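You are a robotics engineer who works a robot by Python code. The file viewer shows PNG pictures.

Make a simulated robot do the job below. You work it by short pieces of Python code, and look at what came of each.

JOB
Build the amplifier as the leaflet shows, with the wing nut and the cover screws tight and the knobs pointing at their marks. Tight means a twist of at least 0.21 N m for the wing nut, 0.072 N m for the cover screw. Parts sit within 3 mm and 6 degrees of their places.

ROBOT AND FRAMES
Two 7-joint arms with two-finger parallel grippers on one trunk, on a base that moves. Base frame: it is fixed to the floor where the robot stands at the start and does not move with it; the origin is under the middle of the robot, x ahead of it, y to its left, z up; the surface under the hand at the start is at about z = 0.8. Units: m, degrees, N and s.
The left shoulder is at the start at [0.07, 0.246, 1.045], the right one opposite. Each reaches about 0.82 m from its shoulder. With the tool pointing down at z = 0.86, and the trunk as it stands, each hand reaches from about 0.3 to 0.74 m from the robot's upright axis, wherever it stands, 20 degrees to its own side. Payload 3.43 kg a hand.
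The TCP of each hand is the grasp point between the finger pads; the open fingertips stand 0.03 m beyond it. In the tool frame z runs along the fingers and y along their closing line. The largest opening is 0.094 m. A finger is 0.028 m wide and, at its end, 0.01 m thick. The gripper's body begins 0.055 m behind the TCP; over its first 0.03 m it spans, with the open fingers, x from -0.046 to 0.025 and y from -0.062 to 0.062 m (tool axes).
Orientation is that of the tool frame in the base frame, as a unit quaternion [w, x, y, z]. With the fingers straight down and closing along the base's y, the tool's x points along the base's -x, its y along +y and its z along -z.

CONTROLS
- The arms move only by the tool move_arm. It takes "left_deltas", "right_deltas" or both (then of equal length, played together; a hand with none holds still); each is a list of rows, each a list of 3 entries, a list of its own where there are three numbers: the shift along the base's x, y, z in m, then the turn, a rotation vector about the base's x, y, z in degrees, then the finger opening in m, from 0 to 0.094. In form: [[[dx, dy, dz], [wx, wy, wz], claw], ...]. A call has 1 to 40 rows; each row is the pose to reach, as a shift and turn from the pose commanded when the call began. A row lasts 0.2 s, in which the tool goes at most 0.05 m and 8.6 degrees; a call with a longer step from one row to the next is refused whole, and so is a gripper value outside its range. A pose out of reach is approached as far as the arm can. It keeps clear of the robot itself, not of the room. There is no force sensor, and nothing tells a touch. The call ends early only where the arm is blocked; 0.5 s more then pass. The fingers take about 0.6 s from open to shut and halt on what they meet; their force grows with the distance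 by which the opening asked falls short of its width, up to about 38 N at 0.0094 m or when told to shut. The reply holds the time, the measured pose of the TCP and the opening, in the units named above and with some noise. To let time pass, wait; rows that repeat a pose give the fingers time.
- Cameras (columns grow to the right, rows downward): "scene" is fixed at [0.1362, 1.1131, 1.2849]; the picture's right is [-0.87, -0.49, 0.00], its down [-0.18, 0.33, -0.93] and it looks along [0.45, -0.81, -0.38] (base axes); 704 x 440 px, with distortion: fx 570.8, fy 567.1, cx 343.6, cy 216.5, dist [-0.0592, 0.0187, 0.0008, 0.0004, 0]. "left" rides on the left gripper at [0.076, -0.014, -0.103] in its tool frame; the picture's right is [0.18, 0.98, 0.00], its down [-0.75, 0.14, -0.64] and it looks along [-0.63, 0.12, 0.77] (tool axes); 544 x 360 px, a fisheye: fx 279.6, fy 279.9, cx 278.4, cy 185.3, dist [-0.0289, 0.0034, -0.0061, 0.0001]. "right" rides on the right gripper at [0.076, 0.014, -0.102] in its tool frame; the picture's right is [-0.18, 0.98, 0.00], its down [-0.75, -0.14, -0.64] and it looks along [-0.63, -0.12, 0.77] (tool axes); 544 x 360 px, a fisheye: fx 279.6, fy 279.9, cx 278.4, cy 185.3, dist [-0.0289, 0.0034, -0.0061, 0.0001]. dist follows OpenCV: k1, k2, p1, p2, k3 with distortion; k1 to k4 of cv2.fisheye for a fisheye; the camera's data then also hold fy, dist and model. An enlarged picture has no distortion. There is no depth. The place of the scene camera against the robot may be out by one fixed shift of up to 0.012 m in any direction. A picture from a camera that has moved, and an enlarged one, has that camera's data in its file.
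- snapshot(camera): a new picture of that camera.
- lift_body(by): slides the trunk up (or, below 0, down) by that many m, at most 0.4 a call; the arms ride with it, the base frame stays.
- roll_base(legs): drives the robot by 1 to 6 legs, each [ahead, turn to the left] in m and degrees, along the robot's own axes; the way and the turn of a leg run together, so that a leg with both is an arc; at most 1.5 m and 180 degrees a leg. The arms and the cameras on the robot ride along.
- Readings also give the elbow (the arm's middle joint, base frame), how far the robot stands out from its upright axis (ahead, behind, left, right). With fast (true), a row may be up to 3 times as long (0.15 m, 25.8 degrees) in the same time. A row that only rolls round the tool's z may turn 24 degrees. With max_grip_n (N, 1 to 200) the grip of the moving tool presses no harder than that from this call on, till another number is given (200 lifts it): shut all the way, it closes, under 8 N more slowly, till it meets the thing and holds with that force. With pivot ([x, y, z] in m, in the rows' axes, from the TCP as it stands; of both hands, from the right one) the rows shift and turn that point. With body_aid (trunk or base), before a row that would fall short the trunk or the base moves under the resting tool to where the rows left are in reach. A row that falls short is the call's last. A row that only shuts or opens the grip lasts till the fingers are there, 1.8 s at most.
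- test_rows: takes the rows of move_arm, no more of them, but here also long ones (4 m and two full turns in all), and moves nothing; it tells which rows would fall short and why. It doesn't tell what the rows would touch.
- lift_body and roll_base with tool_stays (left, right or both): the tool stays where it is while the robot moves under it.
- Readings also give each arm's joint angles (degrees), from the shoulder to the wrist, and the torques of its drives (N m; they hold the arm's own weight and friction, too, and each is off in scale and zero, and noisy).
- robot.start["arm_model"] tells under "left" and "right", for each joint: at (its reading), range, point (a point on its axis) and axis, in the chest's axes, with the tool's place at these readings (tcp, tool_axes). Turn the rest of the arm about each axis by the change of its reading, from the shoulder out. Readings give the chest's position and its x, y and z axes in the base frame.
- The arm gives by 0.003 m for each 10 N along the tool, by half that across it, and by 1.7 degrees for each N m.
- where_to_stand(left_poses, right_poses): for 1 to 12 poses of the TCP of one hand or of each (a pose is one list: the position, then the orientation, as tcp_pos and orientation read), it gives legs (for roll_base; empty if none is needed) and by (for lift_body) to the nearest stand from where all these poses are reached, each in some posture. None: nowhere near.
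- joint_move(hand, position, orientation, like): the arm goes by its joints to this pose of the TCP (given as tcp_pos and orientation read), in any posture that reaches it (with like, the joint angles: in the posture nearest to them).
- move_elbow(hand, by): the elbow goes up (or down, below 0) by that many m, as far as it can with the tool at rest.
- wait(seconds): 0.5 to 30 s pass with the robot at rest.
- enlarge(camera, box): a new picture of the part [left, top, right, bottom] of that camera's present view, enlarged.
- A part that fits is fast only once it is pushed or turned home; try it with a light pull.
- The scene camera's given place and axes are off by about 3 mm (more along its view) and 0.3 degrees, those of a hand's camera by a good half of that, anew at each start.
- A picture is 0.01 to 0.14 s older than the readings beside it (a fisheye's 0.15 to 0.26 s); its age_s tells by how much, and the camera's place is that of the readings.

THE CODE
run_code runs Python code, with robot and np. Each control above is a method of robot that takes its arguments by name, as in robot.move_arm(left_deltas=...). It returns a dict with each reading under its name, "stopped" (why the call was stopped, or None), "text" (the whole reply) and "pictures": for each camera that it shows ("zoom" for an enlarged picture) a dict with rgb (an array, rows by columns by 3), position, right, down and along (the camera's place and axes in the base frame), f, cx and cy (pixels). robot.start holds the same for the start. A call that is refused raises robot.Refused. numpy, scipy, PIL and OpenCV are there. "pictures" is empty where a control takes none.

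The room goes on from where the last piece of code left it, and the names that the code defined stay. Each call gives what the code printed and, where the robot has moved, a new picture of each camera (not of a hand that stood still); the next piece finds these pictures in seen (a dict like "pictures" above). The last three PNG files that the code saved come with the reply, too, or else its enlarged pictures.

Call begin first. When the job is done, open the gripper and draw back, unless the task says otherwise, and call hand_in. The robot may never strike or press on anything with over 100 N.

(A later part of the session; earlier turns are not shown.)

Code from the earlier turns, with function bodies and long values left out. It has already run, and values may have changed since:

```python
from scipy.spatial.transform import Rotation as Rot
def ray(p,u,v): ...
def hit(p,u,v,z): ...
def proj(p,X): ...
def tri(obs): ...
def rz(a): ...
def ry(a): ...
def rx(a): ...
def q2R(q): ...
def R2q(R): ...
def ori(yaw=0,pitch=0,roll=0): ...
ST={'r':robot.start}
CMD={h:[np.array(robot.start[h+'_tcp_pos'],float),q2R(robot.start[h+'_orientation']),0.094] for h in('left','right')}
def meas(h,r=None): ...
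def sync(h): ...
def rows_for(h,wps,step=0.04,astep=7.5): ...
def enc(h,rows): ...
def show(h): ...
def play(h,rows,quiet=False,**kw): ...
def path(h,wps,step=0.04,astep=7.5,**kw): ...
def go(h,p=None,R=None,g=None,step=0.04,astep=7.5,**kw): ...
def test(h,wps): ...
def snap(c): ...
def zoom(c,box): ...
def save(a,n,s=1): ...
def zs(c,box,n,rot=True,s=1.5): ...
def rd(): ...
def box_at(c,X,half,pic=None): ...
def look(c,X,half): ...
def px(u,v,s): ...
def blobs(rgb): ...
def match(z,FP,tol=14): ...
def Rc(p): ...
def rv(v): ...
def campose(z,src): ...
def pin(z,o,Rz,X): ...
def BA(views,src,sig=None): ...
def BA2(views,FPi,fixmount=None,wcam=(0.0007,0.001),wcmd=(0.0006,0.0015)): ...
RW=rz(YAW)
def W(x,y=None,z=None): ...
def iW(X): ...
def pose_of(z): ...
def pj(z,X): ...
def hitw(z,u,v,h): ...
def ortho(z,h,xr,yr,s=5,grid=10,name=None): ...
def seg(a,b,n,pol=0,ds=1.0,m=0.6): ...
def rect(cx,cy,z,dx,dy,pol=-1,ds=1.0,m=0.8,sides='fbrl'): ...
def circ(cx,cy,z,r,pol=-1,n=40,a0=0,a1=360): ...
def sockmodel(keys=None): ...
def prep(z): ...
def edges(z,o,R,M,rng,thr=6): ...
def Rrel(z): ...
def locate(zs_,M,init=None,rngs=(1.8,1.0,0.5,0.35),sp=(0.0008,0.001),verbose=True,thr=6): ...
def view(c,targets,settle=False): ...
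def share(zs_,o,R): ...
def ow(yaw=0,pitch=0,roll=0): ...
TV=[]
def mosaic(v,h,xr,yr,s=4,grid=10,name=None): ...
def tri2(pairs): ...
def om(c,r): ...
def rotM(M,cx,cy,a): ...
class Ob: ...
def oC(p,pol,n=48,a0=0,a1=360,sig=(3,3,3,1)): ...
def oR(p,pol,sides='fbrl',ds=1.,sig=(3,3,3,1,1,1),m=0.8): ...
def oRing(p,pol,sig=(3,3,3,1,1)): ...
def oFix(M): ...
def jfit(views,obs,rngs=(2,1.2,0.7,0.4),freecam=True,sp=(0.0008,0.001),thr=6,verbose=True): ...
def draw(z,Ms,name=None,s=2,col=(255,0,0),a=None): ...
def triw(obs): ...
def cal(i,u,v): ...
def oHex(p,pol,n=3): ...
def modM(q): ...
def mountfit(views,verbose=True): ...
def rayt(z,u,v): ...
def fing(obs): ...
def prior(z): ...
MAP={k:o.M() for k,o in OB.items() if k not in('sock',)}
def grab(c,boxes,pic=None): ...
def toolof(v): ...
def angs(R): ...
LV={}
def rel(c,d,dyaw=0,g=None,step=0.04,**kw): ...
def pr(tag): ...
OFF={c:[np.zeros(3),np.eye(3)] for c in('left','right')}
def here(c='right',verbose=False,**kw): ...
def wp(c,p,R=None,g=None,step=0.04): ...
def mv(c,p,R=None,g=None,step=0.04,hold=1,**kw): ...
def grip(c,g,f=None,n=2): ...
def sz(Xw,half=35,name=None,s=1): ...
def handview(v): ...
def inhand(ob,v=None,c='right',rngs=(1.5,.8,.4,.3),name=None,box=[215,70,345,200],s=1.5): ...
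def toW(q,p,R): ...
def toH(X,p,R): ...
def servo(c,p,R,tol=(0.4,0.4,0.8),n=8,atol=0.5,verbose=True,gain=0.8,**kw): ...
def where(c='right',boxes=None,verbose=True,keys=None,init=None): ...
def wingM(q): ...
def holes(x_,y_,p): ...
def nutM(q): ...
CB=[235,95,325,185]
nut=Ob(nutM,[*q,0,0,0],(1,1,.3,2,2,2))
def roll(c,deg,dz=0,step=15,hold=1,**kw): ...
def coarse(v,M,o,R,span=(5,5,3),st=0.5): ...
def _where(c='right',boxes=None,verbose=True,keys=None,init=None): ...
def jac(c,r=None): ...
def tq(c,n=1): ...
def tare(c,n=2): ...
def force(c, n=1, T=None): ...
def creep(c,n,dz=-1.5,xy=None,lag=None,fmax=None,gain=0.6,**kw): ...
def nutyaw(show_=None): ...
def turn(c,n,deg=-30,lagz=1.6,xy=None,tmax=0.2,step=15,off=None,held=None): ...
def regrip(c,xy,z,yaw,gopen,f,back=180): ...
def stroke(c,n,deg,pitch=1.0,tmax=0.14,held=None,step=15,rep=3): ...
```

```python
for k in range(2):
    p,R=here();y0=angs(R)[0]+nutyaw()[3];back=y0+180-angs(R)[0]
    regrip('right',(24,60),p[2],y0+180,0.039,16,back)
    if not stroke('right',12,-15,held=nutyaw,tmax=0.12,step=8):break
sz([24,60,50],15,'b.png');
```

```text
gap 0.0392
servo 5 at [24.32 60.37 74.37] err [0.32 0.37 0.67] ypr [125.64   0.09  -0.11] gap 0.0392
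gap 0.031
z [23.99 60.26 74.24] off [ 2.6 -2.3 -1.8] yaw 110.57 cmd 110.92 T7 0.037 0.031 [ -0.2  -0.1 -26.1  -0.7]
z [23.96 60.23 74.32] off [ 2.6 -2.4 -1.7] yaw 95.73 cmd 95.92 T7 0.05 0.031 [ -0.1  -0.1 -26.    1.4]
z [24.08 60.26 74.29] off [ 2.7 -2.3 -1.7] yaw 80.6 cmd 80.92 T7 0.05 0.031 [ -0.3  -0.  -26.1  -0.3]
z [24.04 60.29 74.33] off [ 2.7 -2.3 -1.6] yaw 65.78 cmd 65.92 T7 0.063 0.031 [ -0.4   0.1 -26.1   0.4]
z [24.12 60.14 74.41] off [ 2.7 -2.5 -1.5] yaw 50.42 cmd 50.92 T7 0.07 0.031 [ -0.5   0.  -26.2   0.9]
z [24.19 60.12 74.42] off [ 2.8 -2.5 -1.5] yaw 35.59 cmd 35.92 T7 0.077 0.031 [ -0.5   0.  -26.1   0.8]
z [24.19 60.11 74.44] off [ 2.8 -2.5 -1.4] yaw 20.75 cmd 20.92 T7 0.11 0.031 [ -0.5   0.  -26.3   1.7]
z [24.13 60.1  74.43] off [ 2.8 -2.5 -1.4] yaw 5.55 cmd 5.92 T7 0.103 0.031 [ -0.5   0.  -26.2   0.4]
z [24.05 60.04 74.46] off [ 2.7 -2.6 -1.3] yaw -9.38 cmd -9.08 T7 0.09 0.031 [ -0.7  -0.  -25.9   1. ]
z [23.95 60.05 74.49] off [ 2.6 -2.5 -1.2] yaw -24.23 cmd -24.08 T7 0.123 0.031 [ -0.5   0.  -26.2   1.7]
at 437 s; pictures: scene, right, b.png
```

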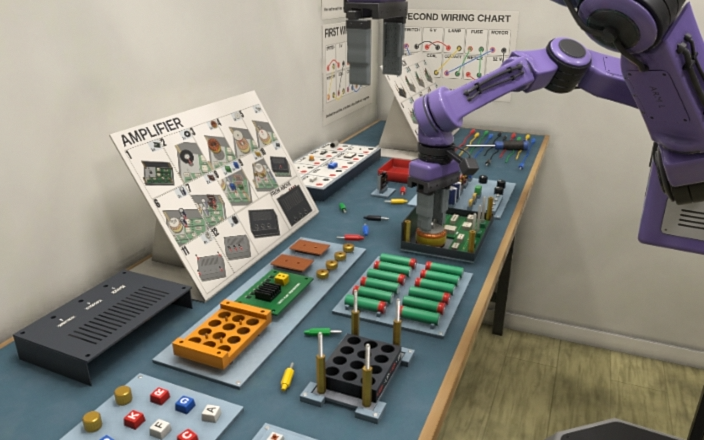

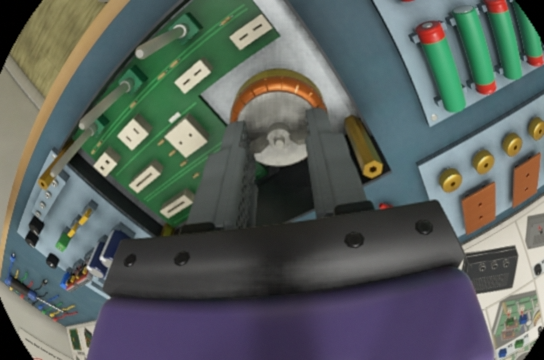

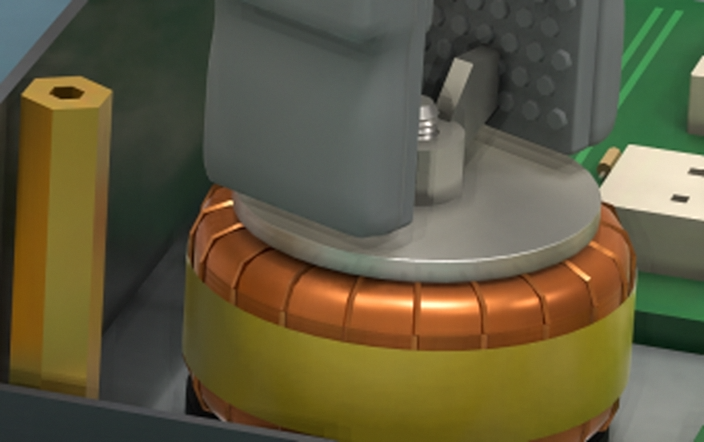

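```python
rel('right',[0,0,-1.2]);grip('right',0,25,2)
ok=stroke('right',2,-15,held=nutyaw,tmax=0.28,step=8,rep=5)
if ok:
    p,R=here();y0=angs(R)[0]+nutyaw()[3];back=y0+180-angs(R)[0]
    regrip('right',(24,60),p[2],y0+180,0.039,25,back);print('base',tq('right',6)[6])
    stroke('right',12,-15,held=nutyaw,tmax=0.28,step=8,rep=5)
sz([24,60,50],15,'b.png');
```

```text
gap 0.0312
z [24.05 60.02 74.5 ] off [ 2.7 -2.6  0. ] yaw -39.17 cmd -39.08 T7 0.096 0.0312 [ -0.3   0.  -26.3   2.8]
z [23.96 60.1  74.49] off [ 2.6 -2.5  0.1] yaw -54.2 cmd -54.08 T7 0.08 0.0312 [ -0.2   0.  -26.3   2.9]
gap 0.039
servo 2 at [23.64 60.24 74.67] err [-0.36  0.24  0.18] ypr [128.48   0.26   0.09] gap 0.039
gap 0.0308
base 0.024999999999999994
z [23.84 60.5  74.48] off [ 2.4 -2.2 -1.3] yaw 113.62 cmd 113.84 T7 0.108 0.0308 [  0.5  -0.2 -25.8  -1.1]
z [23.93 60.25 74.56] off [ 2.5 -2.5 -1.2] yaw 98.56 cmd 98.84 T7 0.088 0.0308 [ -0.3  -0.  -25.9  -1. ]
z [24.02 60.39 74.58] off [ 2.6 -2.3 -1.1] yaw 83.66 cmd 83.84 T7 0.102 0.0308 [ -0.    0.1 -26.   -2.2]
z [24.28 60.83 74.75] off [ 2.8 -1.9 -0.9] yaw 68.71 cmd 68.84 T7 0.138 0.0307 [  0.1  -0.2 -25.9   0.2]
z [24.01 60.12 75.61] off [ 2.5 -2.6 -0. ] yaw 53.49 cmd 53.84 T7 -0.018 0.0292 [  0.3  -0.1 -25.9  -1. ]
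z [24.18 60.08 76.47] off [ 2.7 -2.6  0.9] yaw 38.31 cmd 38.84 T7 -0.16 0.0115 [ -0.4   0.1 -25.9   0.4]
z [24.65 60.19 76.42] off [ 3.2 -2.5  0.9] yaw 23.7 cmd 23.84 T7 0.108 0.0117 [  0.2  -0.  -25.9  -0. ]
z [24.02 60.06 76.32] off [ 2.6 -2.6  0.8] yaw 8.37 cmd 8.84 T7 0.038 0.0115 [ -0.    0.1 -25.9  -0. ]
z [23.99 60.07 76.18] off [ 2.5 -2.6  0.7] yaw -6.56 cmd -6.16 T7 0.108 0.0114 [ -0.   -0.1 -25.9  -0.1]
z [23.98 60.16 76.12] off [ 2.5 -2.5  0.7] yaw -21.18 cmd -21.16 T7 0.168 0.0114 [  0.1  -0.  -25.9  -0. ]
z [23.97 60.19 76.13] off [ 2.5 -2.5  0.8] yaw -36.34 cmd -36.16 T7 0.162 0.0114 [  0.1  -0.2 -25.9  -0. ]
z [23.94 60.14 76.12] off [ 2.5 -2.6  0.8] yaw -51.29 cmd -51.16 T7 0.17 0.0114 [  0.2  -0.1 -25.9  -0. ]
at 492 s; pictures: scene, right, b.png
```

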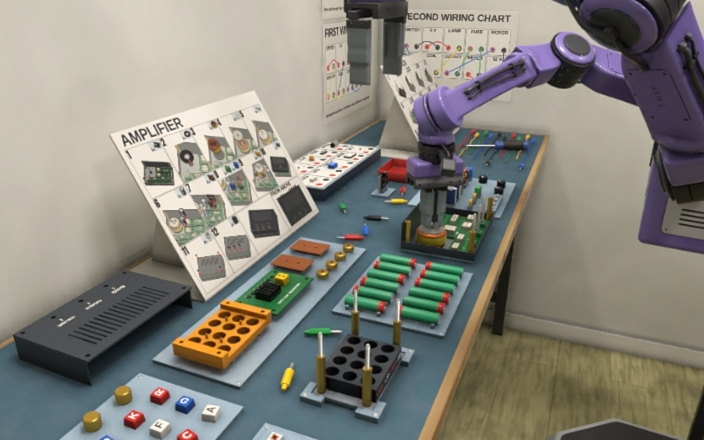

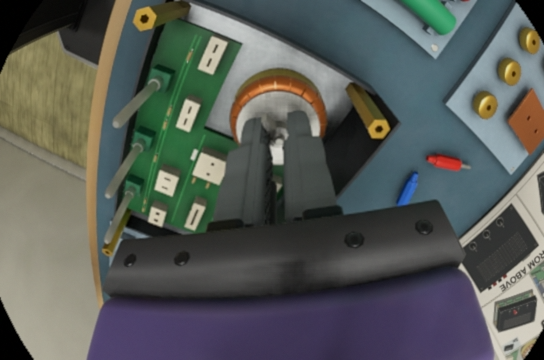

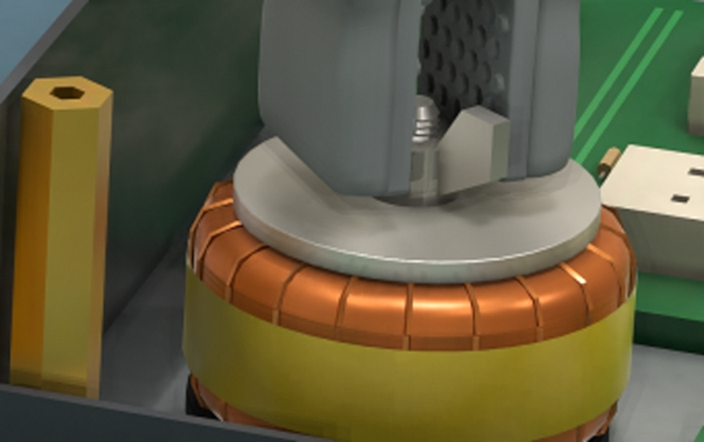

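```python
p,R=here();y0=angs(R)[0]
grip('right',0.039,None,4)
v=handview(grab('right',[CB]));save(v[0]['rgb'],'a.png')
roll('right',180,step=20);servo('right',[24,60,73],ow(y0+182),tol=(.5,.5,.7),atol=.8)
grip('right',0,35,3);print('base',tq('right',6)[6])
stroke('right',12,-15,tmax=0.29,step=8,rep=6)
sz([24,60,50],15,'b.png');
```

```text
gap 0.0385
servo 2 at [23.84 60.19 73.05] err [-0.16  0.19  0.05] ypr [130.06  -0.14  -0.32] gap 0.0385
gap 0.0112
base -0.011666666666666665
z [23.84 60.08 73.06] off [ 2.6 -2.3 -0.1] yaw 115.35 cmd 115.52 T7 0.143 0.0111 
z [23.78 60.11 73.13] off [ 2.5 -2.2 -0. ] yaw 100.48 cmd 100.52 T7 0.175 0.0111 
z [23.81 59.98 73.  ] off [ 2.5 -2.4 -0.1] yaw 85.86 cmd 85.52 T7 0.348 0.0111
at 513 s; pictures: scene, right, a.png, b.png
```

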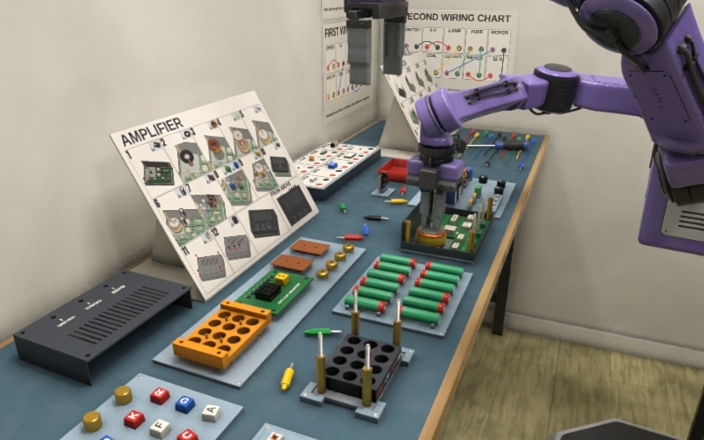

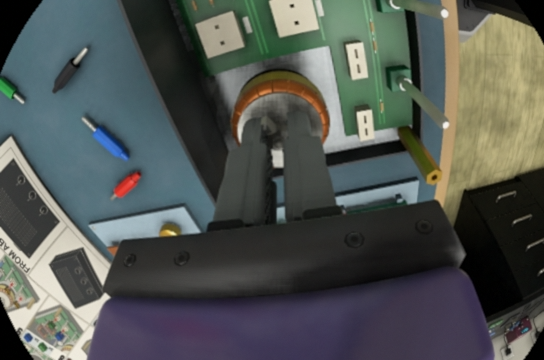

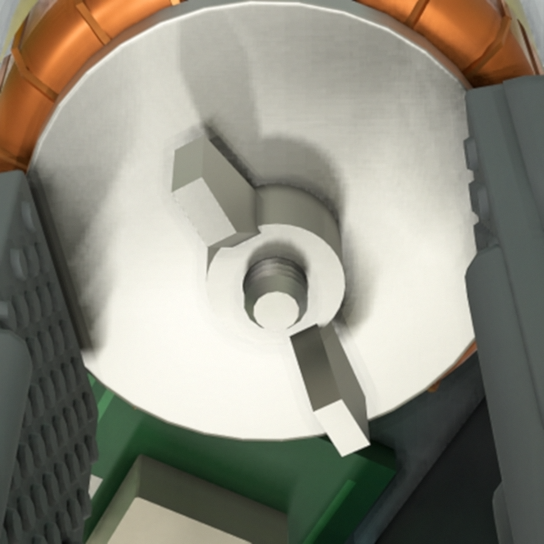

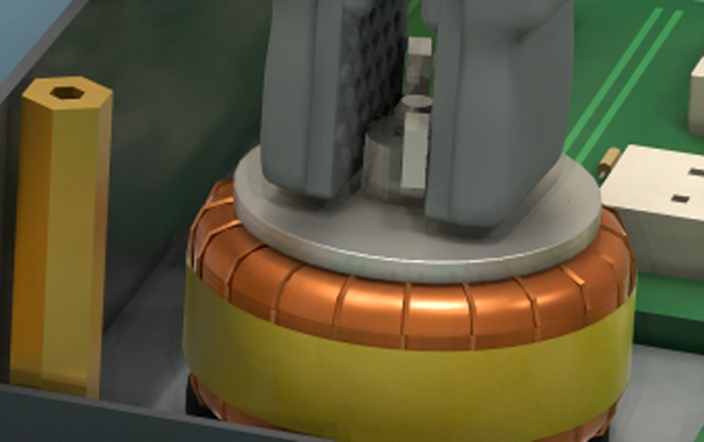

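```python
print(tq('right',6)[6])
stroke('right',4,-3,tmax=0.44,step=1.5,rep=8)
sz([24,60,50],15,'b.png');
```

```text
0.29833333333333334
z [23.75 59.98 72.89] off [ 2.5 -2.4 -0.2] yaw 84.13 cmd 82.52 T7 1.079 0.0116
at 519 s; pictures: scene, b.png
```

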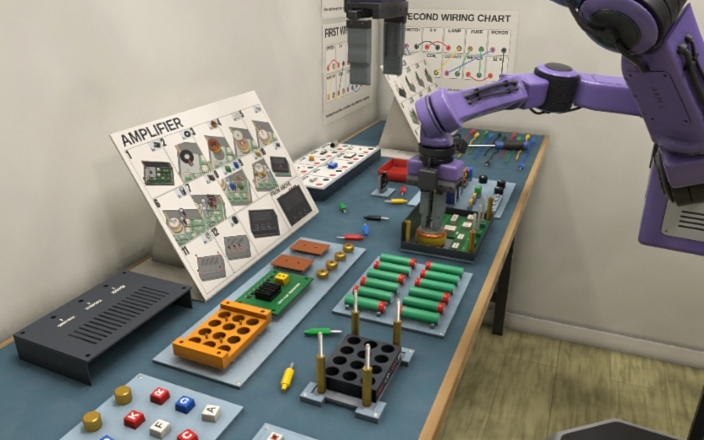

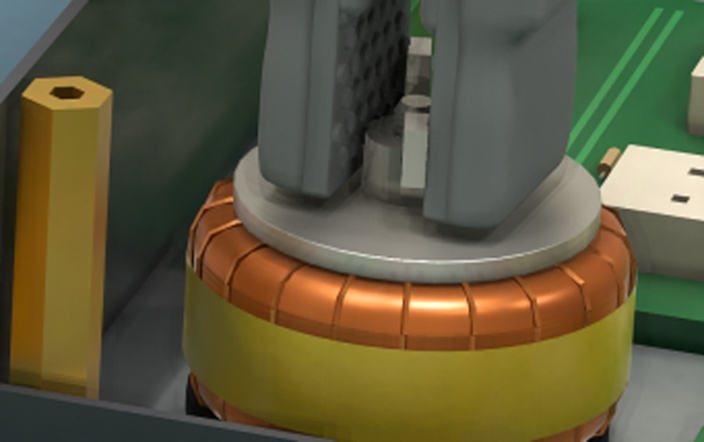

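```python
grip('right',0.039,None,4);assert meas('right')[2]>0.036
mv('right',[24,60,125],None,step=0.015);roll('right',-angs(CMD['right'][1])[0],step=20);here(verbose=True)
v=view('right',[([24,60,45],45)]);share(v,LV['right'][0]['o'],LV['right'][0]['Rf']);draw(v[0],[circ(24,60,40,23.85),circ(24,60,48,6.5)],'a.png',1.3);sz([24,60,35],20,'b.png');
```

```text
gap 0.0389
loc n 1466 inl 1459 med 0.17 d mm [-0.83 -1.02 -0.72] deg [ 0.01 -0.06  0.64]
  tool [ 23.21  60.5  125.49] ypr [0.72 0.59 0.16] | cmd [ 21.52  62.37 125.22] | read [ 21.4  61.5 125.1] gap 0.0389
at 523 s; pictures: scene, right, a.png, b.png
```

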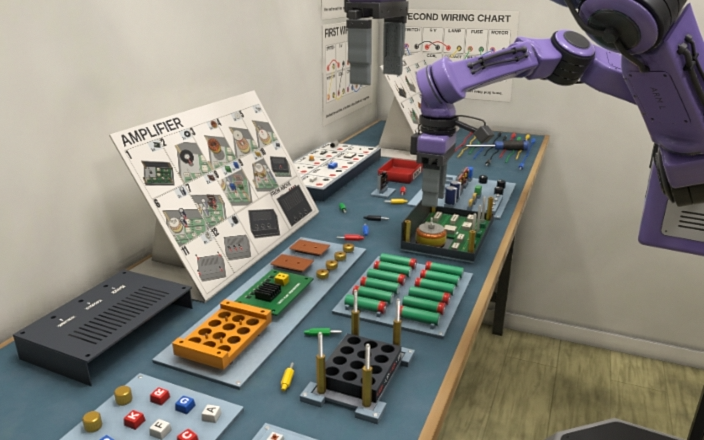

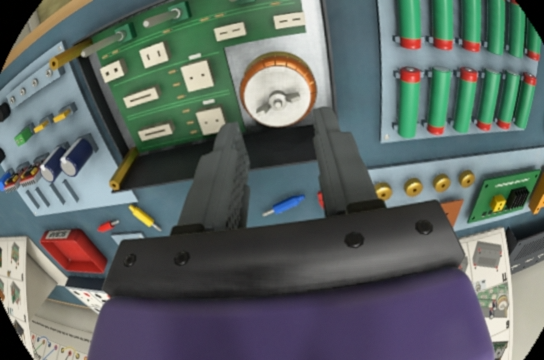

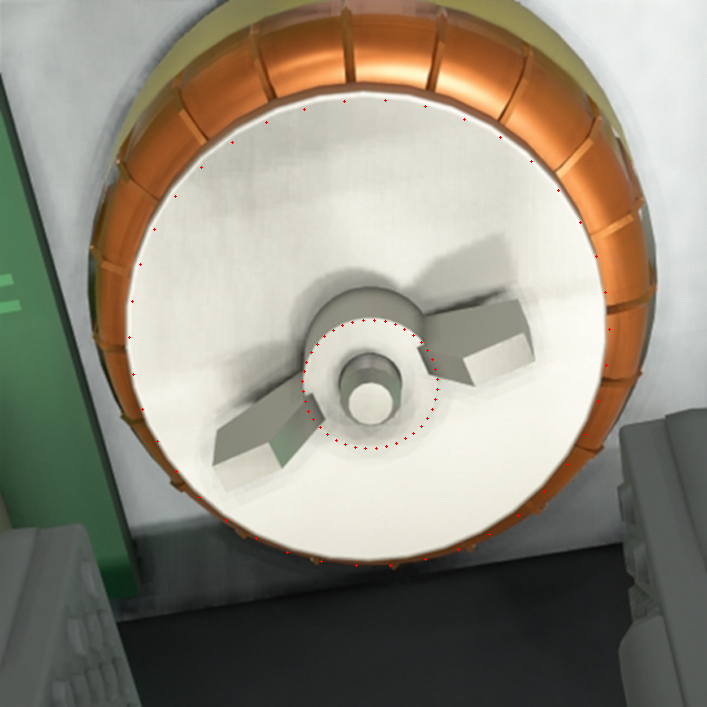

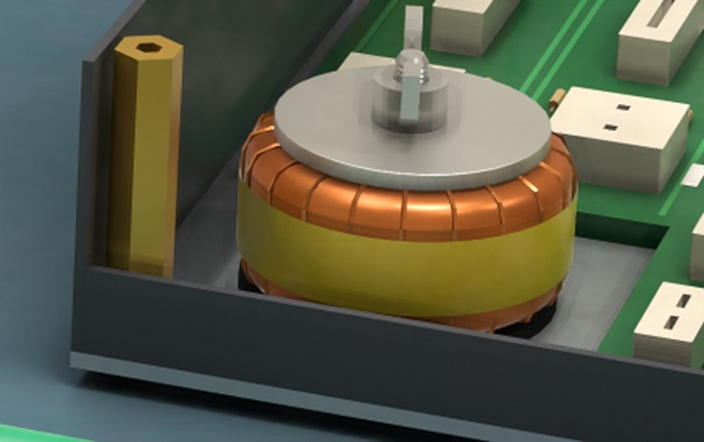

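```python
CHK=[k for k in MAP if k[0]=='S' or k[:2] in('so','C_')]
mv('right',[10,-120,140],ow(),0.04);rd()
TRK=[k for k in MAP if k not in CHK]
pa,Ra=where(keys=CHK);pb,Rb=where(keys=TRK)
dR=RW.T@Rb@Ra.T@RW;print('chassis in tray frame: rot',np.degrees(Rot.from_matrix(dR).as_rotvec()),'origin',pb-dR@pa,'bolt',pb+dR@(np.array([24,60,20])-pa))
```

```text
loc n 1606 inl 1570 med 0.17 d mm [-0.83 -0.75  1.08] deg [ 0.07 -0.01 -0.05]
  tool [  10.5  -119.19  140.  ] ypr [-0.82 -0.26  0.23] | cmd [   8.32 -118.13  139.73] | read [   8.4 -118.2  140.3] gap 0.0396
loc n 737 inl 709 med 0.11 d mm [-0.61  0.29  0.84] deg [ 0.1  -0.01  0.15]
  tool [  10.86 -117.87  139.74] ypr [-0.62 -0.27  0.26] | cmd [   8.32 -118.13  139.73] | read [   8.4 -118.2  140.3] gap 0.0396
chassis in tray frame: rot [0.0249 0.0053 0.2065] origin [-0.079   1.3459 -0.2061] bolt [23.7065 61.4233 19.8178]
at 526 s; pictures: scene, right, 2300_zoom.png, 2301_zoom.png, 2302_zoom.png
```

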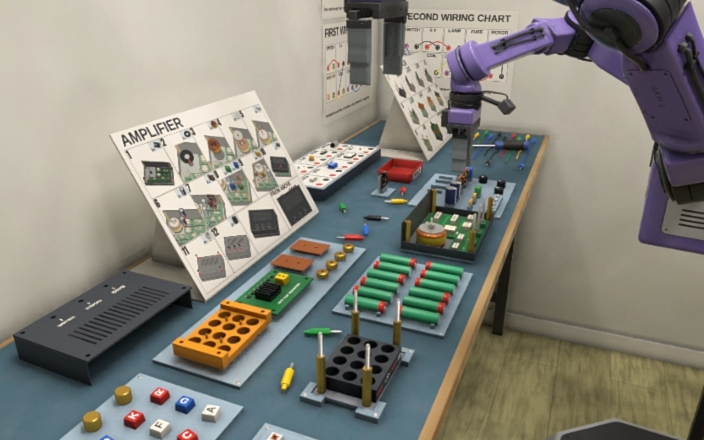

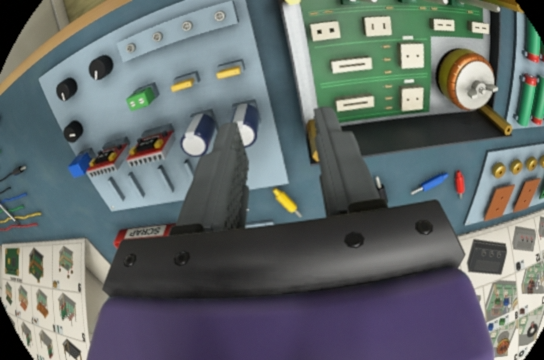

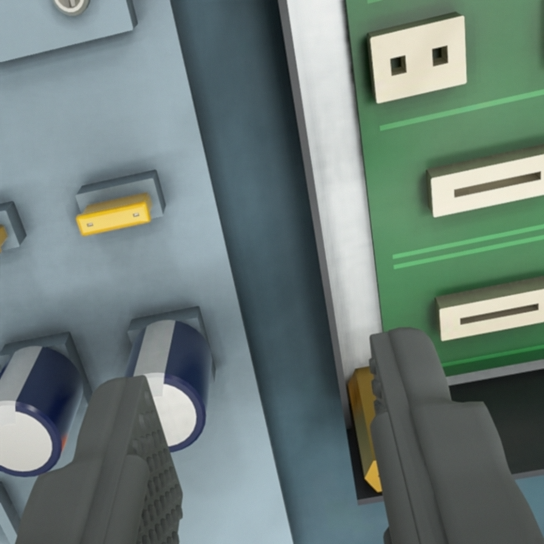

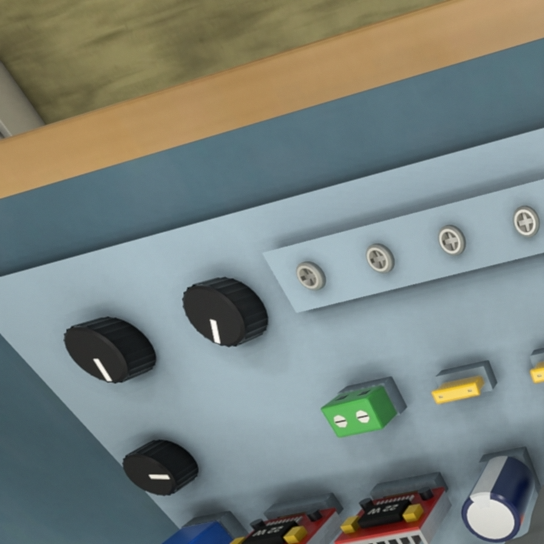

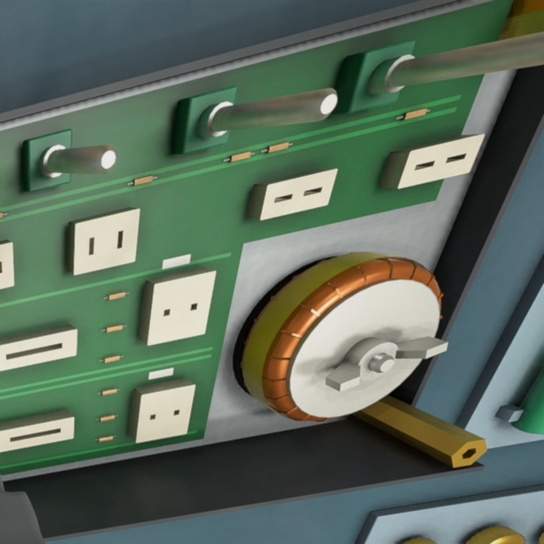

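```python
def where(c='right',boxes=None,verbose=True,keys=None,init=None):
    if keys is None:
        y=iW(CMD[c][0])[1];ch=[k for k in MAP if k[0]=='S' or k[:2] in('so','C_')]
        keys=ch if y>-115 else [k for k in MAP if k not in ch]
    return _where(c,boxes,verbose,keys,init)
def rigid(base):
    def f(q):
        M=base.copy();R=rz(q[3])@ry(q[4])@rx(q[5]);M[:,:3]=M[:,:3]@R.T+q[:3];M[:,3:6]=M[:,3:6]@R.T;M[:,6:9]=M[:,6:9]@R.T;return M
    return f
def capshape(xs,hw,H,rb):
    return np.vstack([circ(0,0,0,9.79,-1,50,-145,145),seg([-xs,-hw,-3],[-xs,-hw,-33],[0,-1,0],-1),seg([-xs,hw,-3],[-xs,hw,-33],[0,1,0],-1),circ(0,0,-H,rb,0,12,115,155),circ(0,0,-H,rb,0,12,205,245)])
mv('right',[37,-152.8,120],ow(),0.030);mv('right',[37,-152.8,90],ow());servo('right',[37,-152.8,90],ow(),tol=(1,1,1.5))
v=view('right',[([37,-153,32],45)]);share(v,LV['right'][0]['o'],LV['right'][0]['Rf'])
cs=Ob(lambda q:rigid(capshape(*q[:4]))([37,-152.83,50.15,q[4],0,0]),[11.9,4.4,35,12.3,0],(.5,.5,2,.3,2))
jfit([LV['right'],v]+TV[:5],{'cs':cs},freecam=False,rngs=(1.2,.7,.4))
hold=oR([37,-153,14,22,22,0],-1,sides='frl',sig=(1,1,2,.3,.3,.1));jfit([v]+TV[:5],{'h':hold},freecam=False,rngs=(1.2,.7,.4))
draw(v[0],[cs.M(),hold.M()],'a.png',1.6);
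```

```text
servo 1 at [  37.16 -152.29   89.86] err [ 0.16  0.51 -0.14] ypr [-0.11 -0.06 -0.23] gap 0.0298
cs [11.77  4.45 35.37 12.41 -0.05] n 1593 inl 1446
h [  37.01 -152.84   14.     22.     21.99    0.  ] n 280 inl 192
at 529 s; pictures: scene, right, a.png
```

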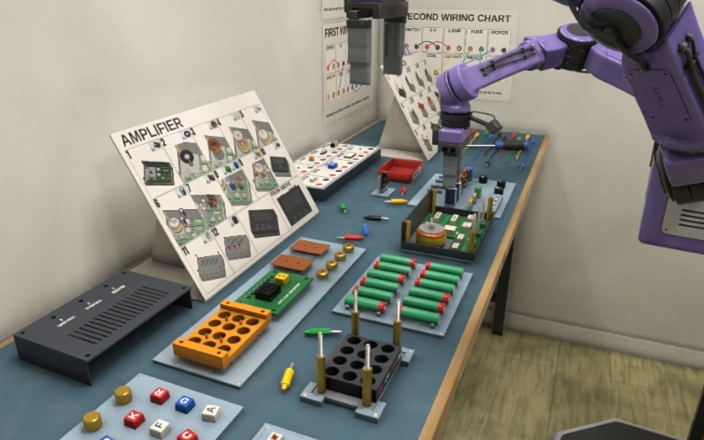

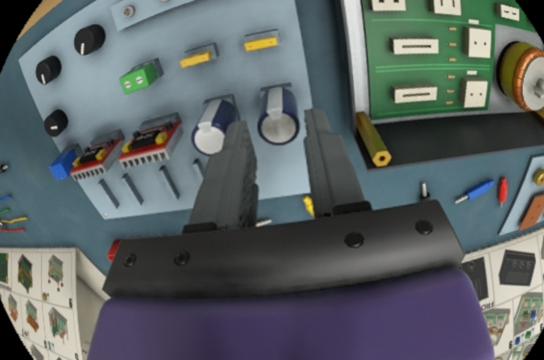

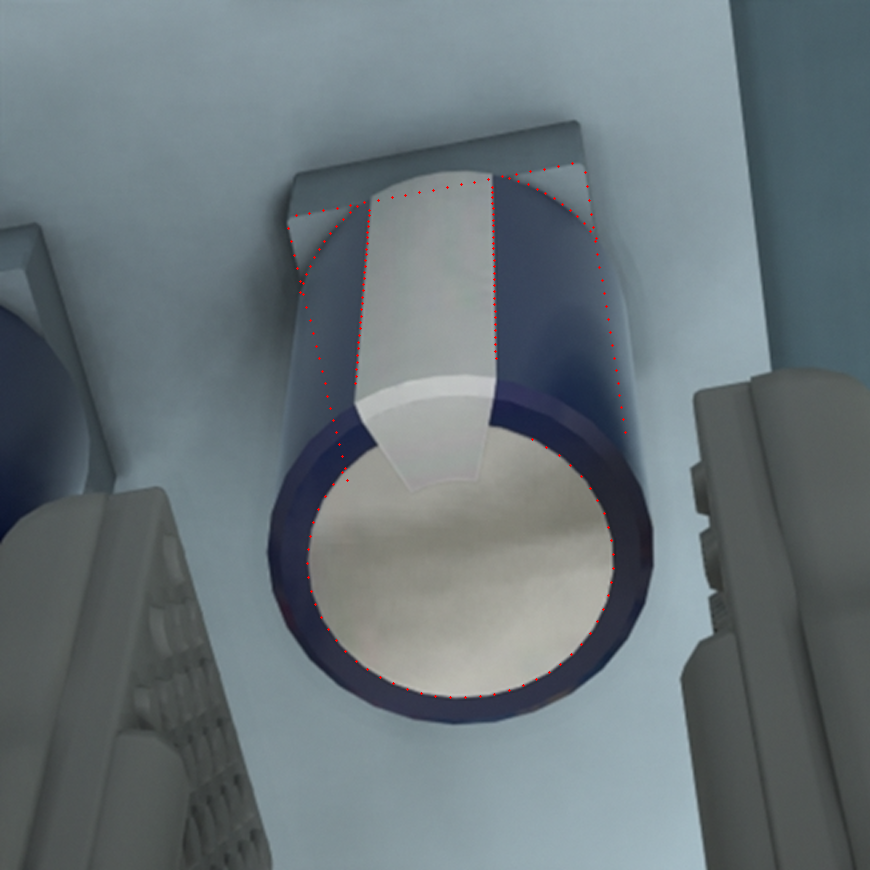

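```python
CAPM=capshape(*cs.p[:4]);MAP['h_c1']=rect(37,-152.84,14,22.2,22.2,-1,sides='f');MAP['h_c2']=rect(37,-194.78,14,22.2,22.2,-1,sides='f')
def pick(key,pos,ztcp,gopen,f,base,yaw=0,partyaw=0,tol=(.35,.35,.7),up=125,zhover=None,box=None):
    c='right';x_,y_=pos[:2]
    mv(c,[x_,y_,zhover or pos[2]+36],ow(yaw),gopen,step=0.02);servo(c,[x_,y_,zhover or pos[2]+36],ow(yaw),tol=(.7,.6,1.5),atol=.35)
    mv(c,[x_,y_,ztcp],None,step=0.006);servo(c,[x_,y_,ztcp],ow(yaw),tol=tol,n=10,atol=.6)
    tare(c)
    if key in MAP:MAP.pop(key)
    grip(c,0,f,3);p,R=here(verbose=True);q=toH(pos,p,R);print('expect in hand',q.round(2),'F',force(c).round(1))
    a=angs(R);ob=Ob(rigid(base),[*q,partyaw-a[0],a[1],-a[2]],(.7,.7,.15,2,1,1));inhand(ob,box=box or CB,rngs=(.8,.5,.3))
    ob.p0=ob.p.copy()
    creep(c,3,dz=3);mv(c,[x_,y_,up],None,step=0.02)
    inhand(ob,box=box or CB,rngs=(.8,.5,.3),name='a.png');return ob
CB2=[228,75,332,179]
cap=pick('cap1',[37,-152.83,50.15],65,0.029,35,CAPM,box=CB2)
sz(iW(meas('right')[0])-[0,0,35],15,'b.png');
```

```text
servo 0 at [  36.44 -152.35   87.5 ] err [-0.56  0.48  1.35] ypr [-0.13 -0.09 -0.14] gap 0.0298
servo 10 at [  37.04 -152.92   64.76] err [ 0.04 -0.09 -0.24] ypr [-0.12 -0.29  0.24] gap 0.0298
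[[ 1.59  0.42  1.17  0.15  0.37 -0.12]
 [-0.2  -0.66 -1.01  0.22  0.29 -0.12]
 [-0.48  0.29 -0.16  0.22  0.31 -0.12]
 [-0.5   0.29 -0.18  0.21  0.31 -0.12]
 [ 0.56  0.76 -0.36  0.21  0.32 -0.12]
 [ 0.05 -0.49  0.43  0.22  0.31 -0.12]
 [ 0.25 -0.48 -0.67  0.21  0.31 -0.12]
 [-0.    0.54  0.21  0.21  0.31 -0.12]
 [-0.01  0.53  0.19  0.21  0.31 -0.12]
 [ 0.31 -1.16 -0.05  0.21  0.31 -0.14]
 [ 0.04 -0.09 -0.24  0.21  0.32 -0.12]]
gap 0.0234
loc n 386 inl 341 med 0.16 d mm [ 0.1   0.   -0.14] deg [ 0.06 -0.06  0.06]
  tool [  36.81 -152.96   64.78] ypr [-0.12  0.13  0.42] | cmd [  35.31 -151.95   64.71] | read [  35.7 -152.5   65.6] gap 0.0234
expect in hand [  0.16   0.03 -14.63] F [ 0.3  0.4 -0.5  0. ]
held [  0.16   0.07 -14.63   0.09  -0.11  -0.25] n 117 inl 113
true [  37.04 -152.9    67.53] off [ 1.74 -0.95 -0.18] [-0.11  0.15  0.42] F [0.  0.2 0.2] Tz 0.002 0.0234
true [  37.24 -152.83   70.39] off [ 1.94 -0.88 -0.31] [-0.12  0.15  0.43] F [-0.1  0.2  0.3] Tz 0.018 0.0234
true [  36.46 -153.13   73.19] off [ 1.16 -1.17 -0.51] [-0.12  0.16  0.43] F [ 0.2  0.4 -0.2] Tz 0.031 0.0234
held [  0.14   0.07 -14.62   0.08  -0.22  -0.26] n 124 inl 123
at 546 s; pictures: scene, right, a.png, b.png
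```

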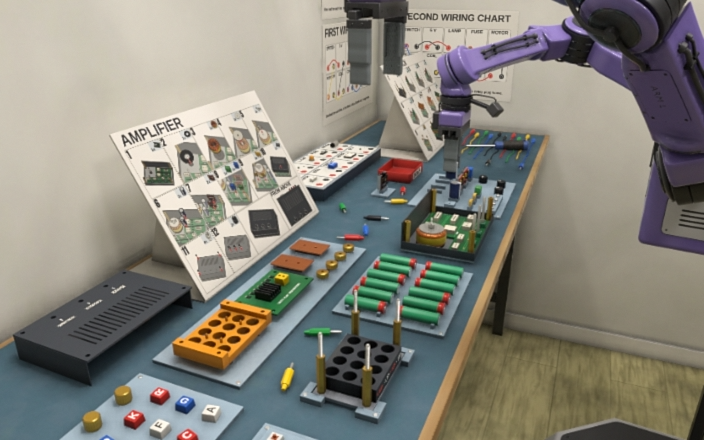

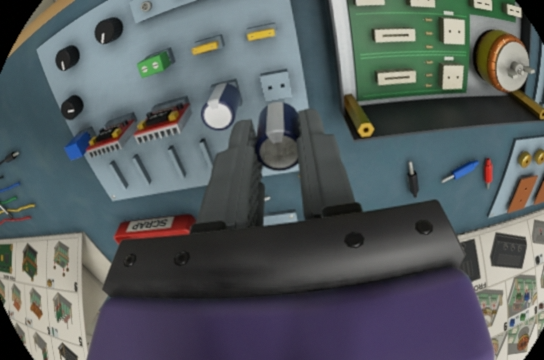

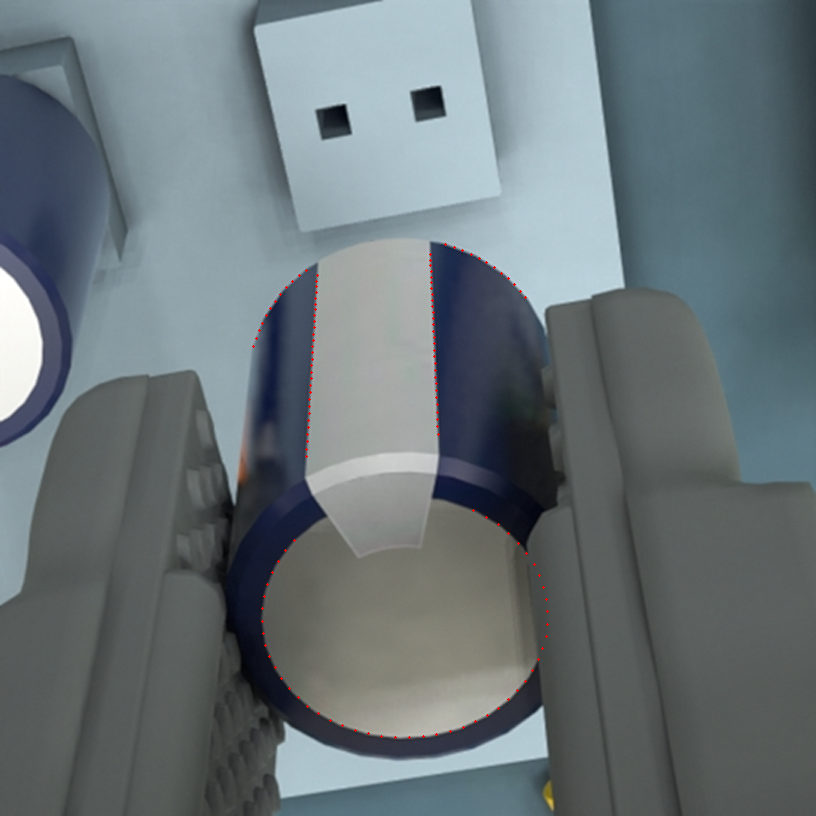

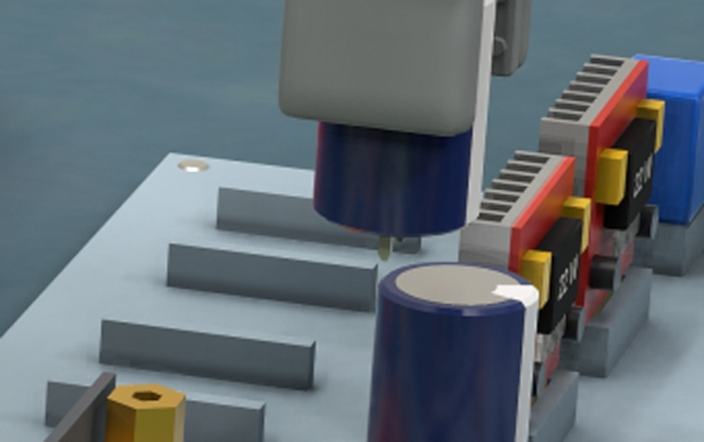

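```python
def partR(ob):q=ob.p;return rz(q[3])@ry(q[4])@rx(q[5])
def ptH(ob,pt):return ob.p[:3]+partR(ob)@np.array(pt,float)
def ypr(ob,R):
    a=Rot.from_matrix(RW.T@R@ow().T@RW@partR(ob)).as_euler('ZYX',degrees=True);return a
def toolR(ob,yaw=0):return RW@rz(yaw)@partR(ob).T@RW.T@ow()
def state(ob,pt,tgt,c='right',**kw):
    p,R=here(c,**kw);return toW(ptH(ob,pt),p,R)-np.array(tgt,float),p,R
def align(ob,pt,tgt,yaw=0,h=2.5,tol=(.25,.25,.9),n=14,c='right',atol=.45,**kw):
    Rd=toolR(ob,yaw)
    for i in range(n+1):
        e,p,R=state(ob,pt,tgt,c,**kw);e=e-[0,0,h];av=np.degrees(Rot.from_matrix(R@Rd.T).as_rotvec());ae=np.linalg.norm(av)
        if (abs(e)<tol).all() and ae<atol or i==n:break
        assert abs(e[:2]).max()<6 and e[2]>-4,e
        r=go(c,CMD[c][0]-RW@e*(.75 if abs(e).max()<2 else 1)/1e3,rv(-np.radians(av)*.8*(ae>atol))@CMD[c][1],step=0.005,quiet=True);rd()
    print('align',i,'err',e.round(2),'part ypr',ypr(ob,R).round(2),'tcp',p.round(1))
def feed(ob,pt,tgt,n,dz=-1.2,fmax=4,until=None,gain=.5,c='right',**kw):
    e,p,R=state(ob,pt,tgt,c,**kw)
    for i in range(n):
        r=rel(c,[-gain*e[0],-gain*e[1],dz],step=0.003);rd();e,p,R=state(ob,pt,tgt,c,**kw);F=force(c)
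        print('e',e.round(2),'offz',OFF[c][0][2].round(2),ypr(ob,R).round(2),'F',F[:3].round(1),meas(c)[2])
        if r['stopped'] or -F[2]>fmax or (until is not None and e[2]<until):break
    return e,F
def over(ob,pt,tgt,yaw=0,ztravel=135,h=12,c='right'):
    Rd=toolR(ob,yaw);pd=np.array(tgt,float)-toW(ptH(ob,pt),np.zeros(3),Rd);p=iW(CMD[c][0])+OFF[c][0]
    if p[2]<ztravel-3:mv(c,[p[0],p[1],ztravel],None,hold=0)
    mv(c,[pd[0],pd[1],ztravel],Rd);rd();here(c);mv(c,pd+[0,0,h],Rd,step=0.015);rd()
PT=[0,0,-36.15-7];TG=[42,0,20]
over(cap,PT,TG);align(cap,PT,TG);tare('right',3)
sz([42,0,25],12,'b.png')
e,F=feed(cap,PT,TG,7,until=-3.5)
sz([42,0,25],12,'c.png');inhand(cap,box=CB2,rngs=(.8,.5,.3),name='a.png',s=1);
```

```text
align 14 err [-1.1  -0.3   0.51] part ypr [-0.2  -0.19 -0.18] tcp [40.6 -0.2 80.8]
e [-0.92 -0.19  1.66] offz 0.89 [-0.2  -0.19 -0.19] F [ 0.3  0.2 -0.9] 0.0234
e [ 0.01 -0.8   0.25] offz 0.68 [-0.2  -0.19 -0.22] F [-0.1  0.3 -0.7] 0.0234
e [ 0.   -0.09 -1.19] offz 0.44 [-0.17 -0.09  0.17] F [-0.4  0.6 -2.8] 0.0234
e [ 0.03  0.02 -1.42] offz 1.41 [-0.15  0.11  0.14] F [ 1.7  1.3 -3.5] 0.0234
e [ 0.02  0.2  -1.83] offz 2.2 [-0.15  0.1   0.15] F [ 2.1  1.4 -5.6] 0.0234
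held [  0.16   0.05 -14.63   0.07  -0.2   -0.21] n 118 inl 118
at 571 s; pictures: scene, right, b.png, c.png, a.png
```

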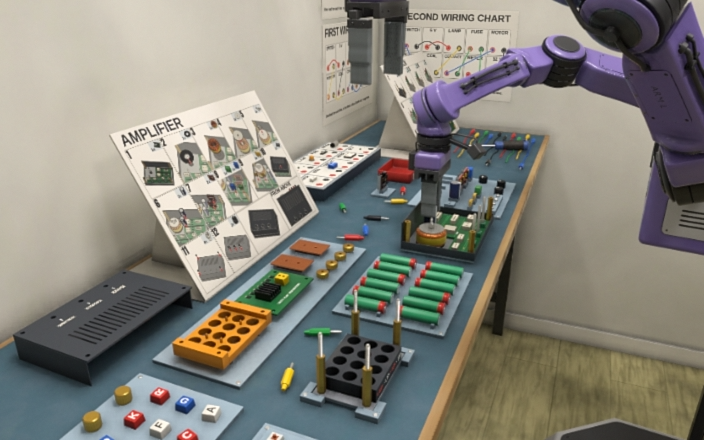

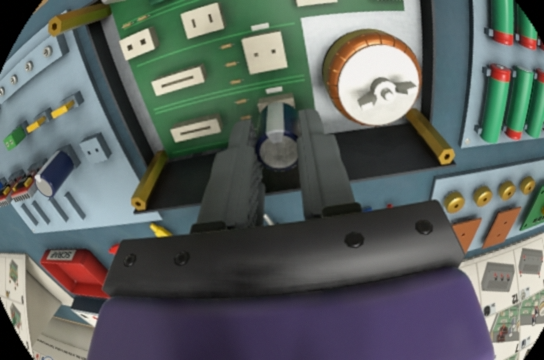

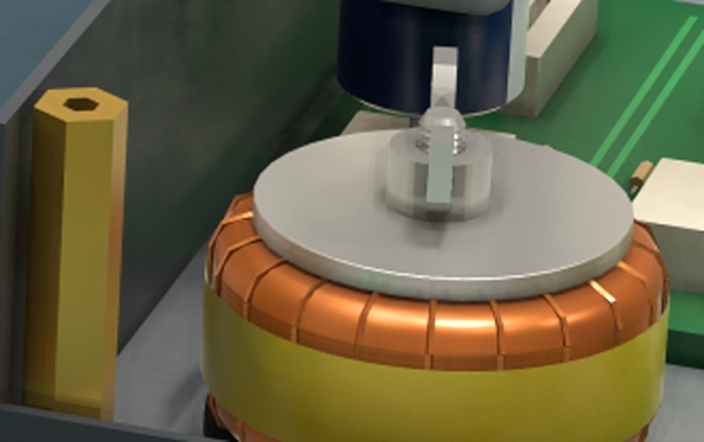

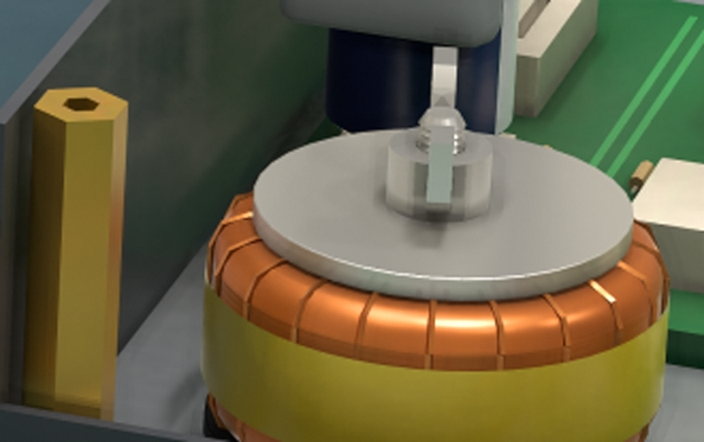

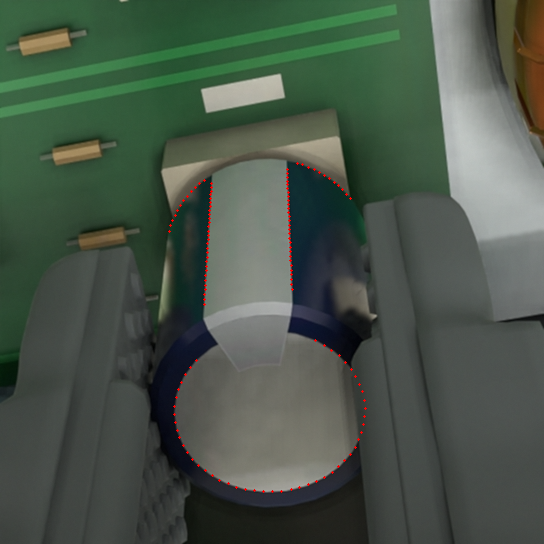

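```python
e,F=feed(cap,PT,TG,10,dz=-1.5,fmax=20,gain=0)
inhand(cap,box=CB2,rngs=(.8,.5,.3),name='a.png',s=1);
```

```text
e [ 0.03  0.36 -2.32] offz 3.22 [-0.18  0.08  0.21] F [ 2.   1.7 -7.5] 0.0234
e [ 0.04  0.52 -3.03] offz 4.01 [-0.19  0.06  0.23] F [ 1.7  1.4 -8.6] 0.0234
e [ 0.04  0.56 -3.23] offz 5.32 [-0.19  0.04  0.24] F [ 1.8  1.7 -9.5] 0.0234
e [ 0.04  0.56 -3.35] offz 6.7 [-0.21  0.    0.24] F [  1.9   2.  -12.1] 0.0234
e [ 0.05  0.45 -3.74] offz 7.81 [-0.24 -0.12  0.09] F [  1.8   3.8 -15.6] 0.0234
e [ 0.05  0.31 -6.96] offz 6.09 [-0.22 -0.08  0.01] F [  1.3   3.6 -11.5] 0.0234
e [ 0.06  0.32 -6.96] offz 7.58 [-0.23 -0.12  0.04] F [  1.3   3.6 -15.3] 0.0234
e [ 0.07  0.32 -6.97] offz 9.08 [-0.24 -0.16  0.08] F [  1.1   3.9 -19.2] 0.0234
e [ 0.08  0.33 -6.99] offz 10.56 [-0.26 -0.22  0.09] F [  1.4   4.  -23.2] 0.0234
held [  0.16   0.05 -14.6    0.04  -0.06  -0.24] n 119 inl 118
at 580 s; pictures: scene, right, a.png
```

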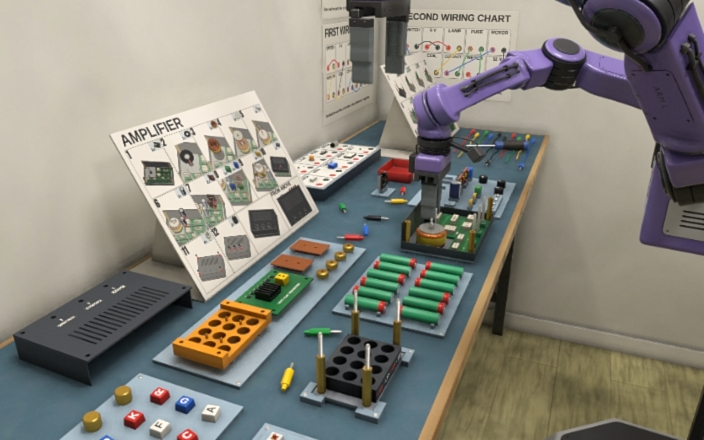

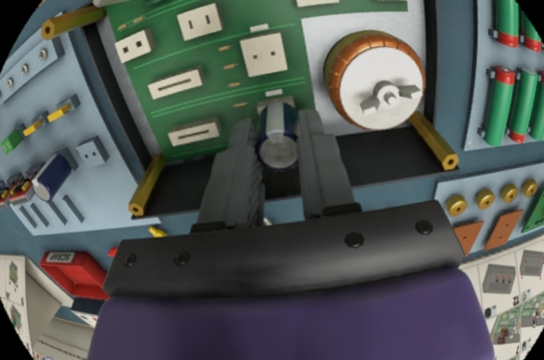

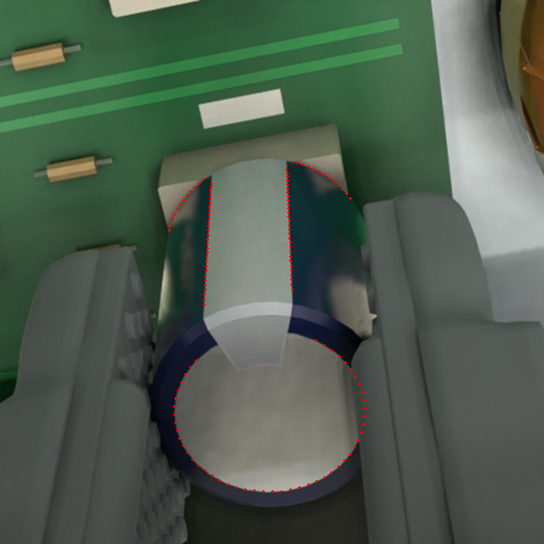

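```python
def finish(ob,pt,tgt,gopen,c='right',pull=True,up=135,**kw):
    e0,p,R=state(ob,pt,tgt,c,**kw)
    rel(c,[0,0,OFF[c][0][2]-1.5],step=0.004);rd();F=force(c,2)
    if pull:
        for i in range(4):
            if F[2]>1.8:break
            rel(c,[0,0,0.8]);rd();F=force(c,2)
        e,p,R=state(ob,pt,tgt,c,**kw);print('pull',F[:3].round(1),'e',e.round(2))
        assert e[2]-e0[2]<0.4
        rel(c,[0,0,-2.5]);rd()
    grip(c,gopen,None,3);assert meas(c)[2]>gopen-.0015
    rel(c,[0,0,12],step=0.004);p=iW(CMD[c][0])+OFF[c][0];mv(c,[p[0],p[1],up],None,step=0.02);rd()
finish(cap,PT,TG,0.030)
MAP.pop('Shc2');MAP['Sc2']=rect(42,0,20,22.2,22.2,-1,sides='f')[[0,1,2,3,-4,-3,-2,-1]];MAP['C_cap2']=circ(42,0,56.15,9.79,-1,30,-145,145)
here(verbose=True)
o=Ob(rigid(CAPM),[42,0,56.15,0,0,0],(1,1,1,2,1,1));jfit([LV['right']],{'placed':o},freecam=False,rngs=(1,.5,.3));draw(LV['right'][0],[o.M()],'b.png',1)
MAP['hh_c1']=np.vstack([rect(37,-152.84,14,22.1,22.1,-1,sides='fbr')])
mv('right',[37,-194.75,135],ow());rd();here()
cap=pick('cap2',[37,-194.75,50.17],65,0.029,35,CAPM,box=CB2,up=135,tol=(.5,.45,.8))
```

```text
pull [3.9 4.5 2.6] e [-0.05  0.31 -6.88]
gap 0.0305
loc n 1341 inl 1323 med 0.24 d mm [ 0.09 -1.63  0.46] deg [ 0.11  0.   -0.2 ]
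  tool [ 42.16   0.47 135.83] ypr [-0.21  0.08  0.44] | cmd [ 40.91   3.38 136.63] | read [ 41.8   2.  136.1] gap 0.0305
placed [42.03  0.3  56.48 -0.09  0.09 -0.02] n 131 inl 131
servo 2 at [  37.17 -195.13   85.81] err [ 0.17 -0.38 -0.36] ypr [-0.06  0.16 -0.06] gap 0.0294
servo 8 at [  37.36 -195.12   65.05] err [ 0.36 -0.37  0.05] ypr [-0.07  0.15 -0.05] gap 0.0294
gap 0.0232
loc n 553 inl 506 med 0.27 d mm [-0.04 -0.57  0.02] deg [ 0.01 -0.01  0.13]
  tool [  36.93 -195.4    64.95] ypr [-0.07 -0.01  0.21] | cmd [  36.12 -193.73   64.47] | read [  36.9 -195.    65.1] gap 0.0232
expect in hand [  0.08   0.6  -14.78] F [ 0.5  0.2 -0.6  0. ]
held [ -0.29   0.07 -14.86   0.07   0.24  -0.2 ] n 117 inl 113
true [  37.27 -195.39   67.69] off [ 1.15 -1.66  0.22] [-0.07  0.01  0.22] F [0.1 0.2 0.1] Tz 0.014 0.0232
true [  37.42 -195.32   70.48] off [ 1.3  -1.59  0.02] [-0.06  0.    0.22] F [ 0.1  0.  -0.1] Tz 0.039 0.0232
true [  37.59 -195.23   73.31] off [ 1.47 -1.51 -0.15] [-0.06 -0.    0.22] F [0.5 0.2 0. ] Tz 0.01 0.0232
held [ -0.29   0.06 -14.89   0.08   0.14  -0.2 ] n 124 inl 124
at 612 s; pictures: scene, right, b.png, a.png
```

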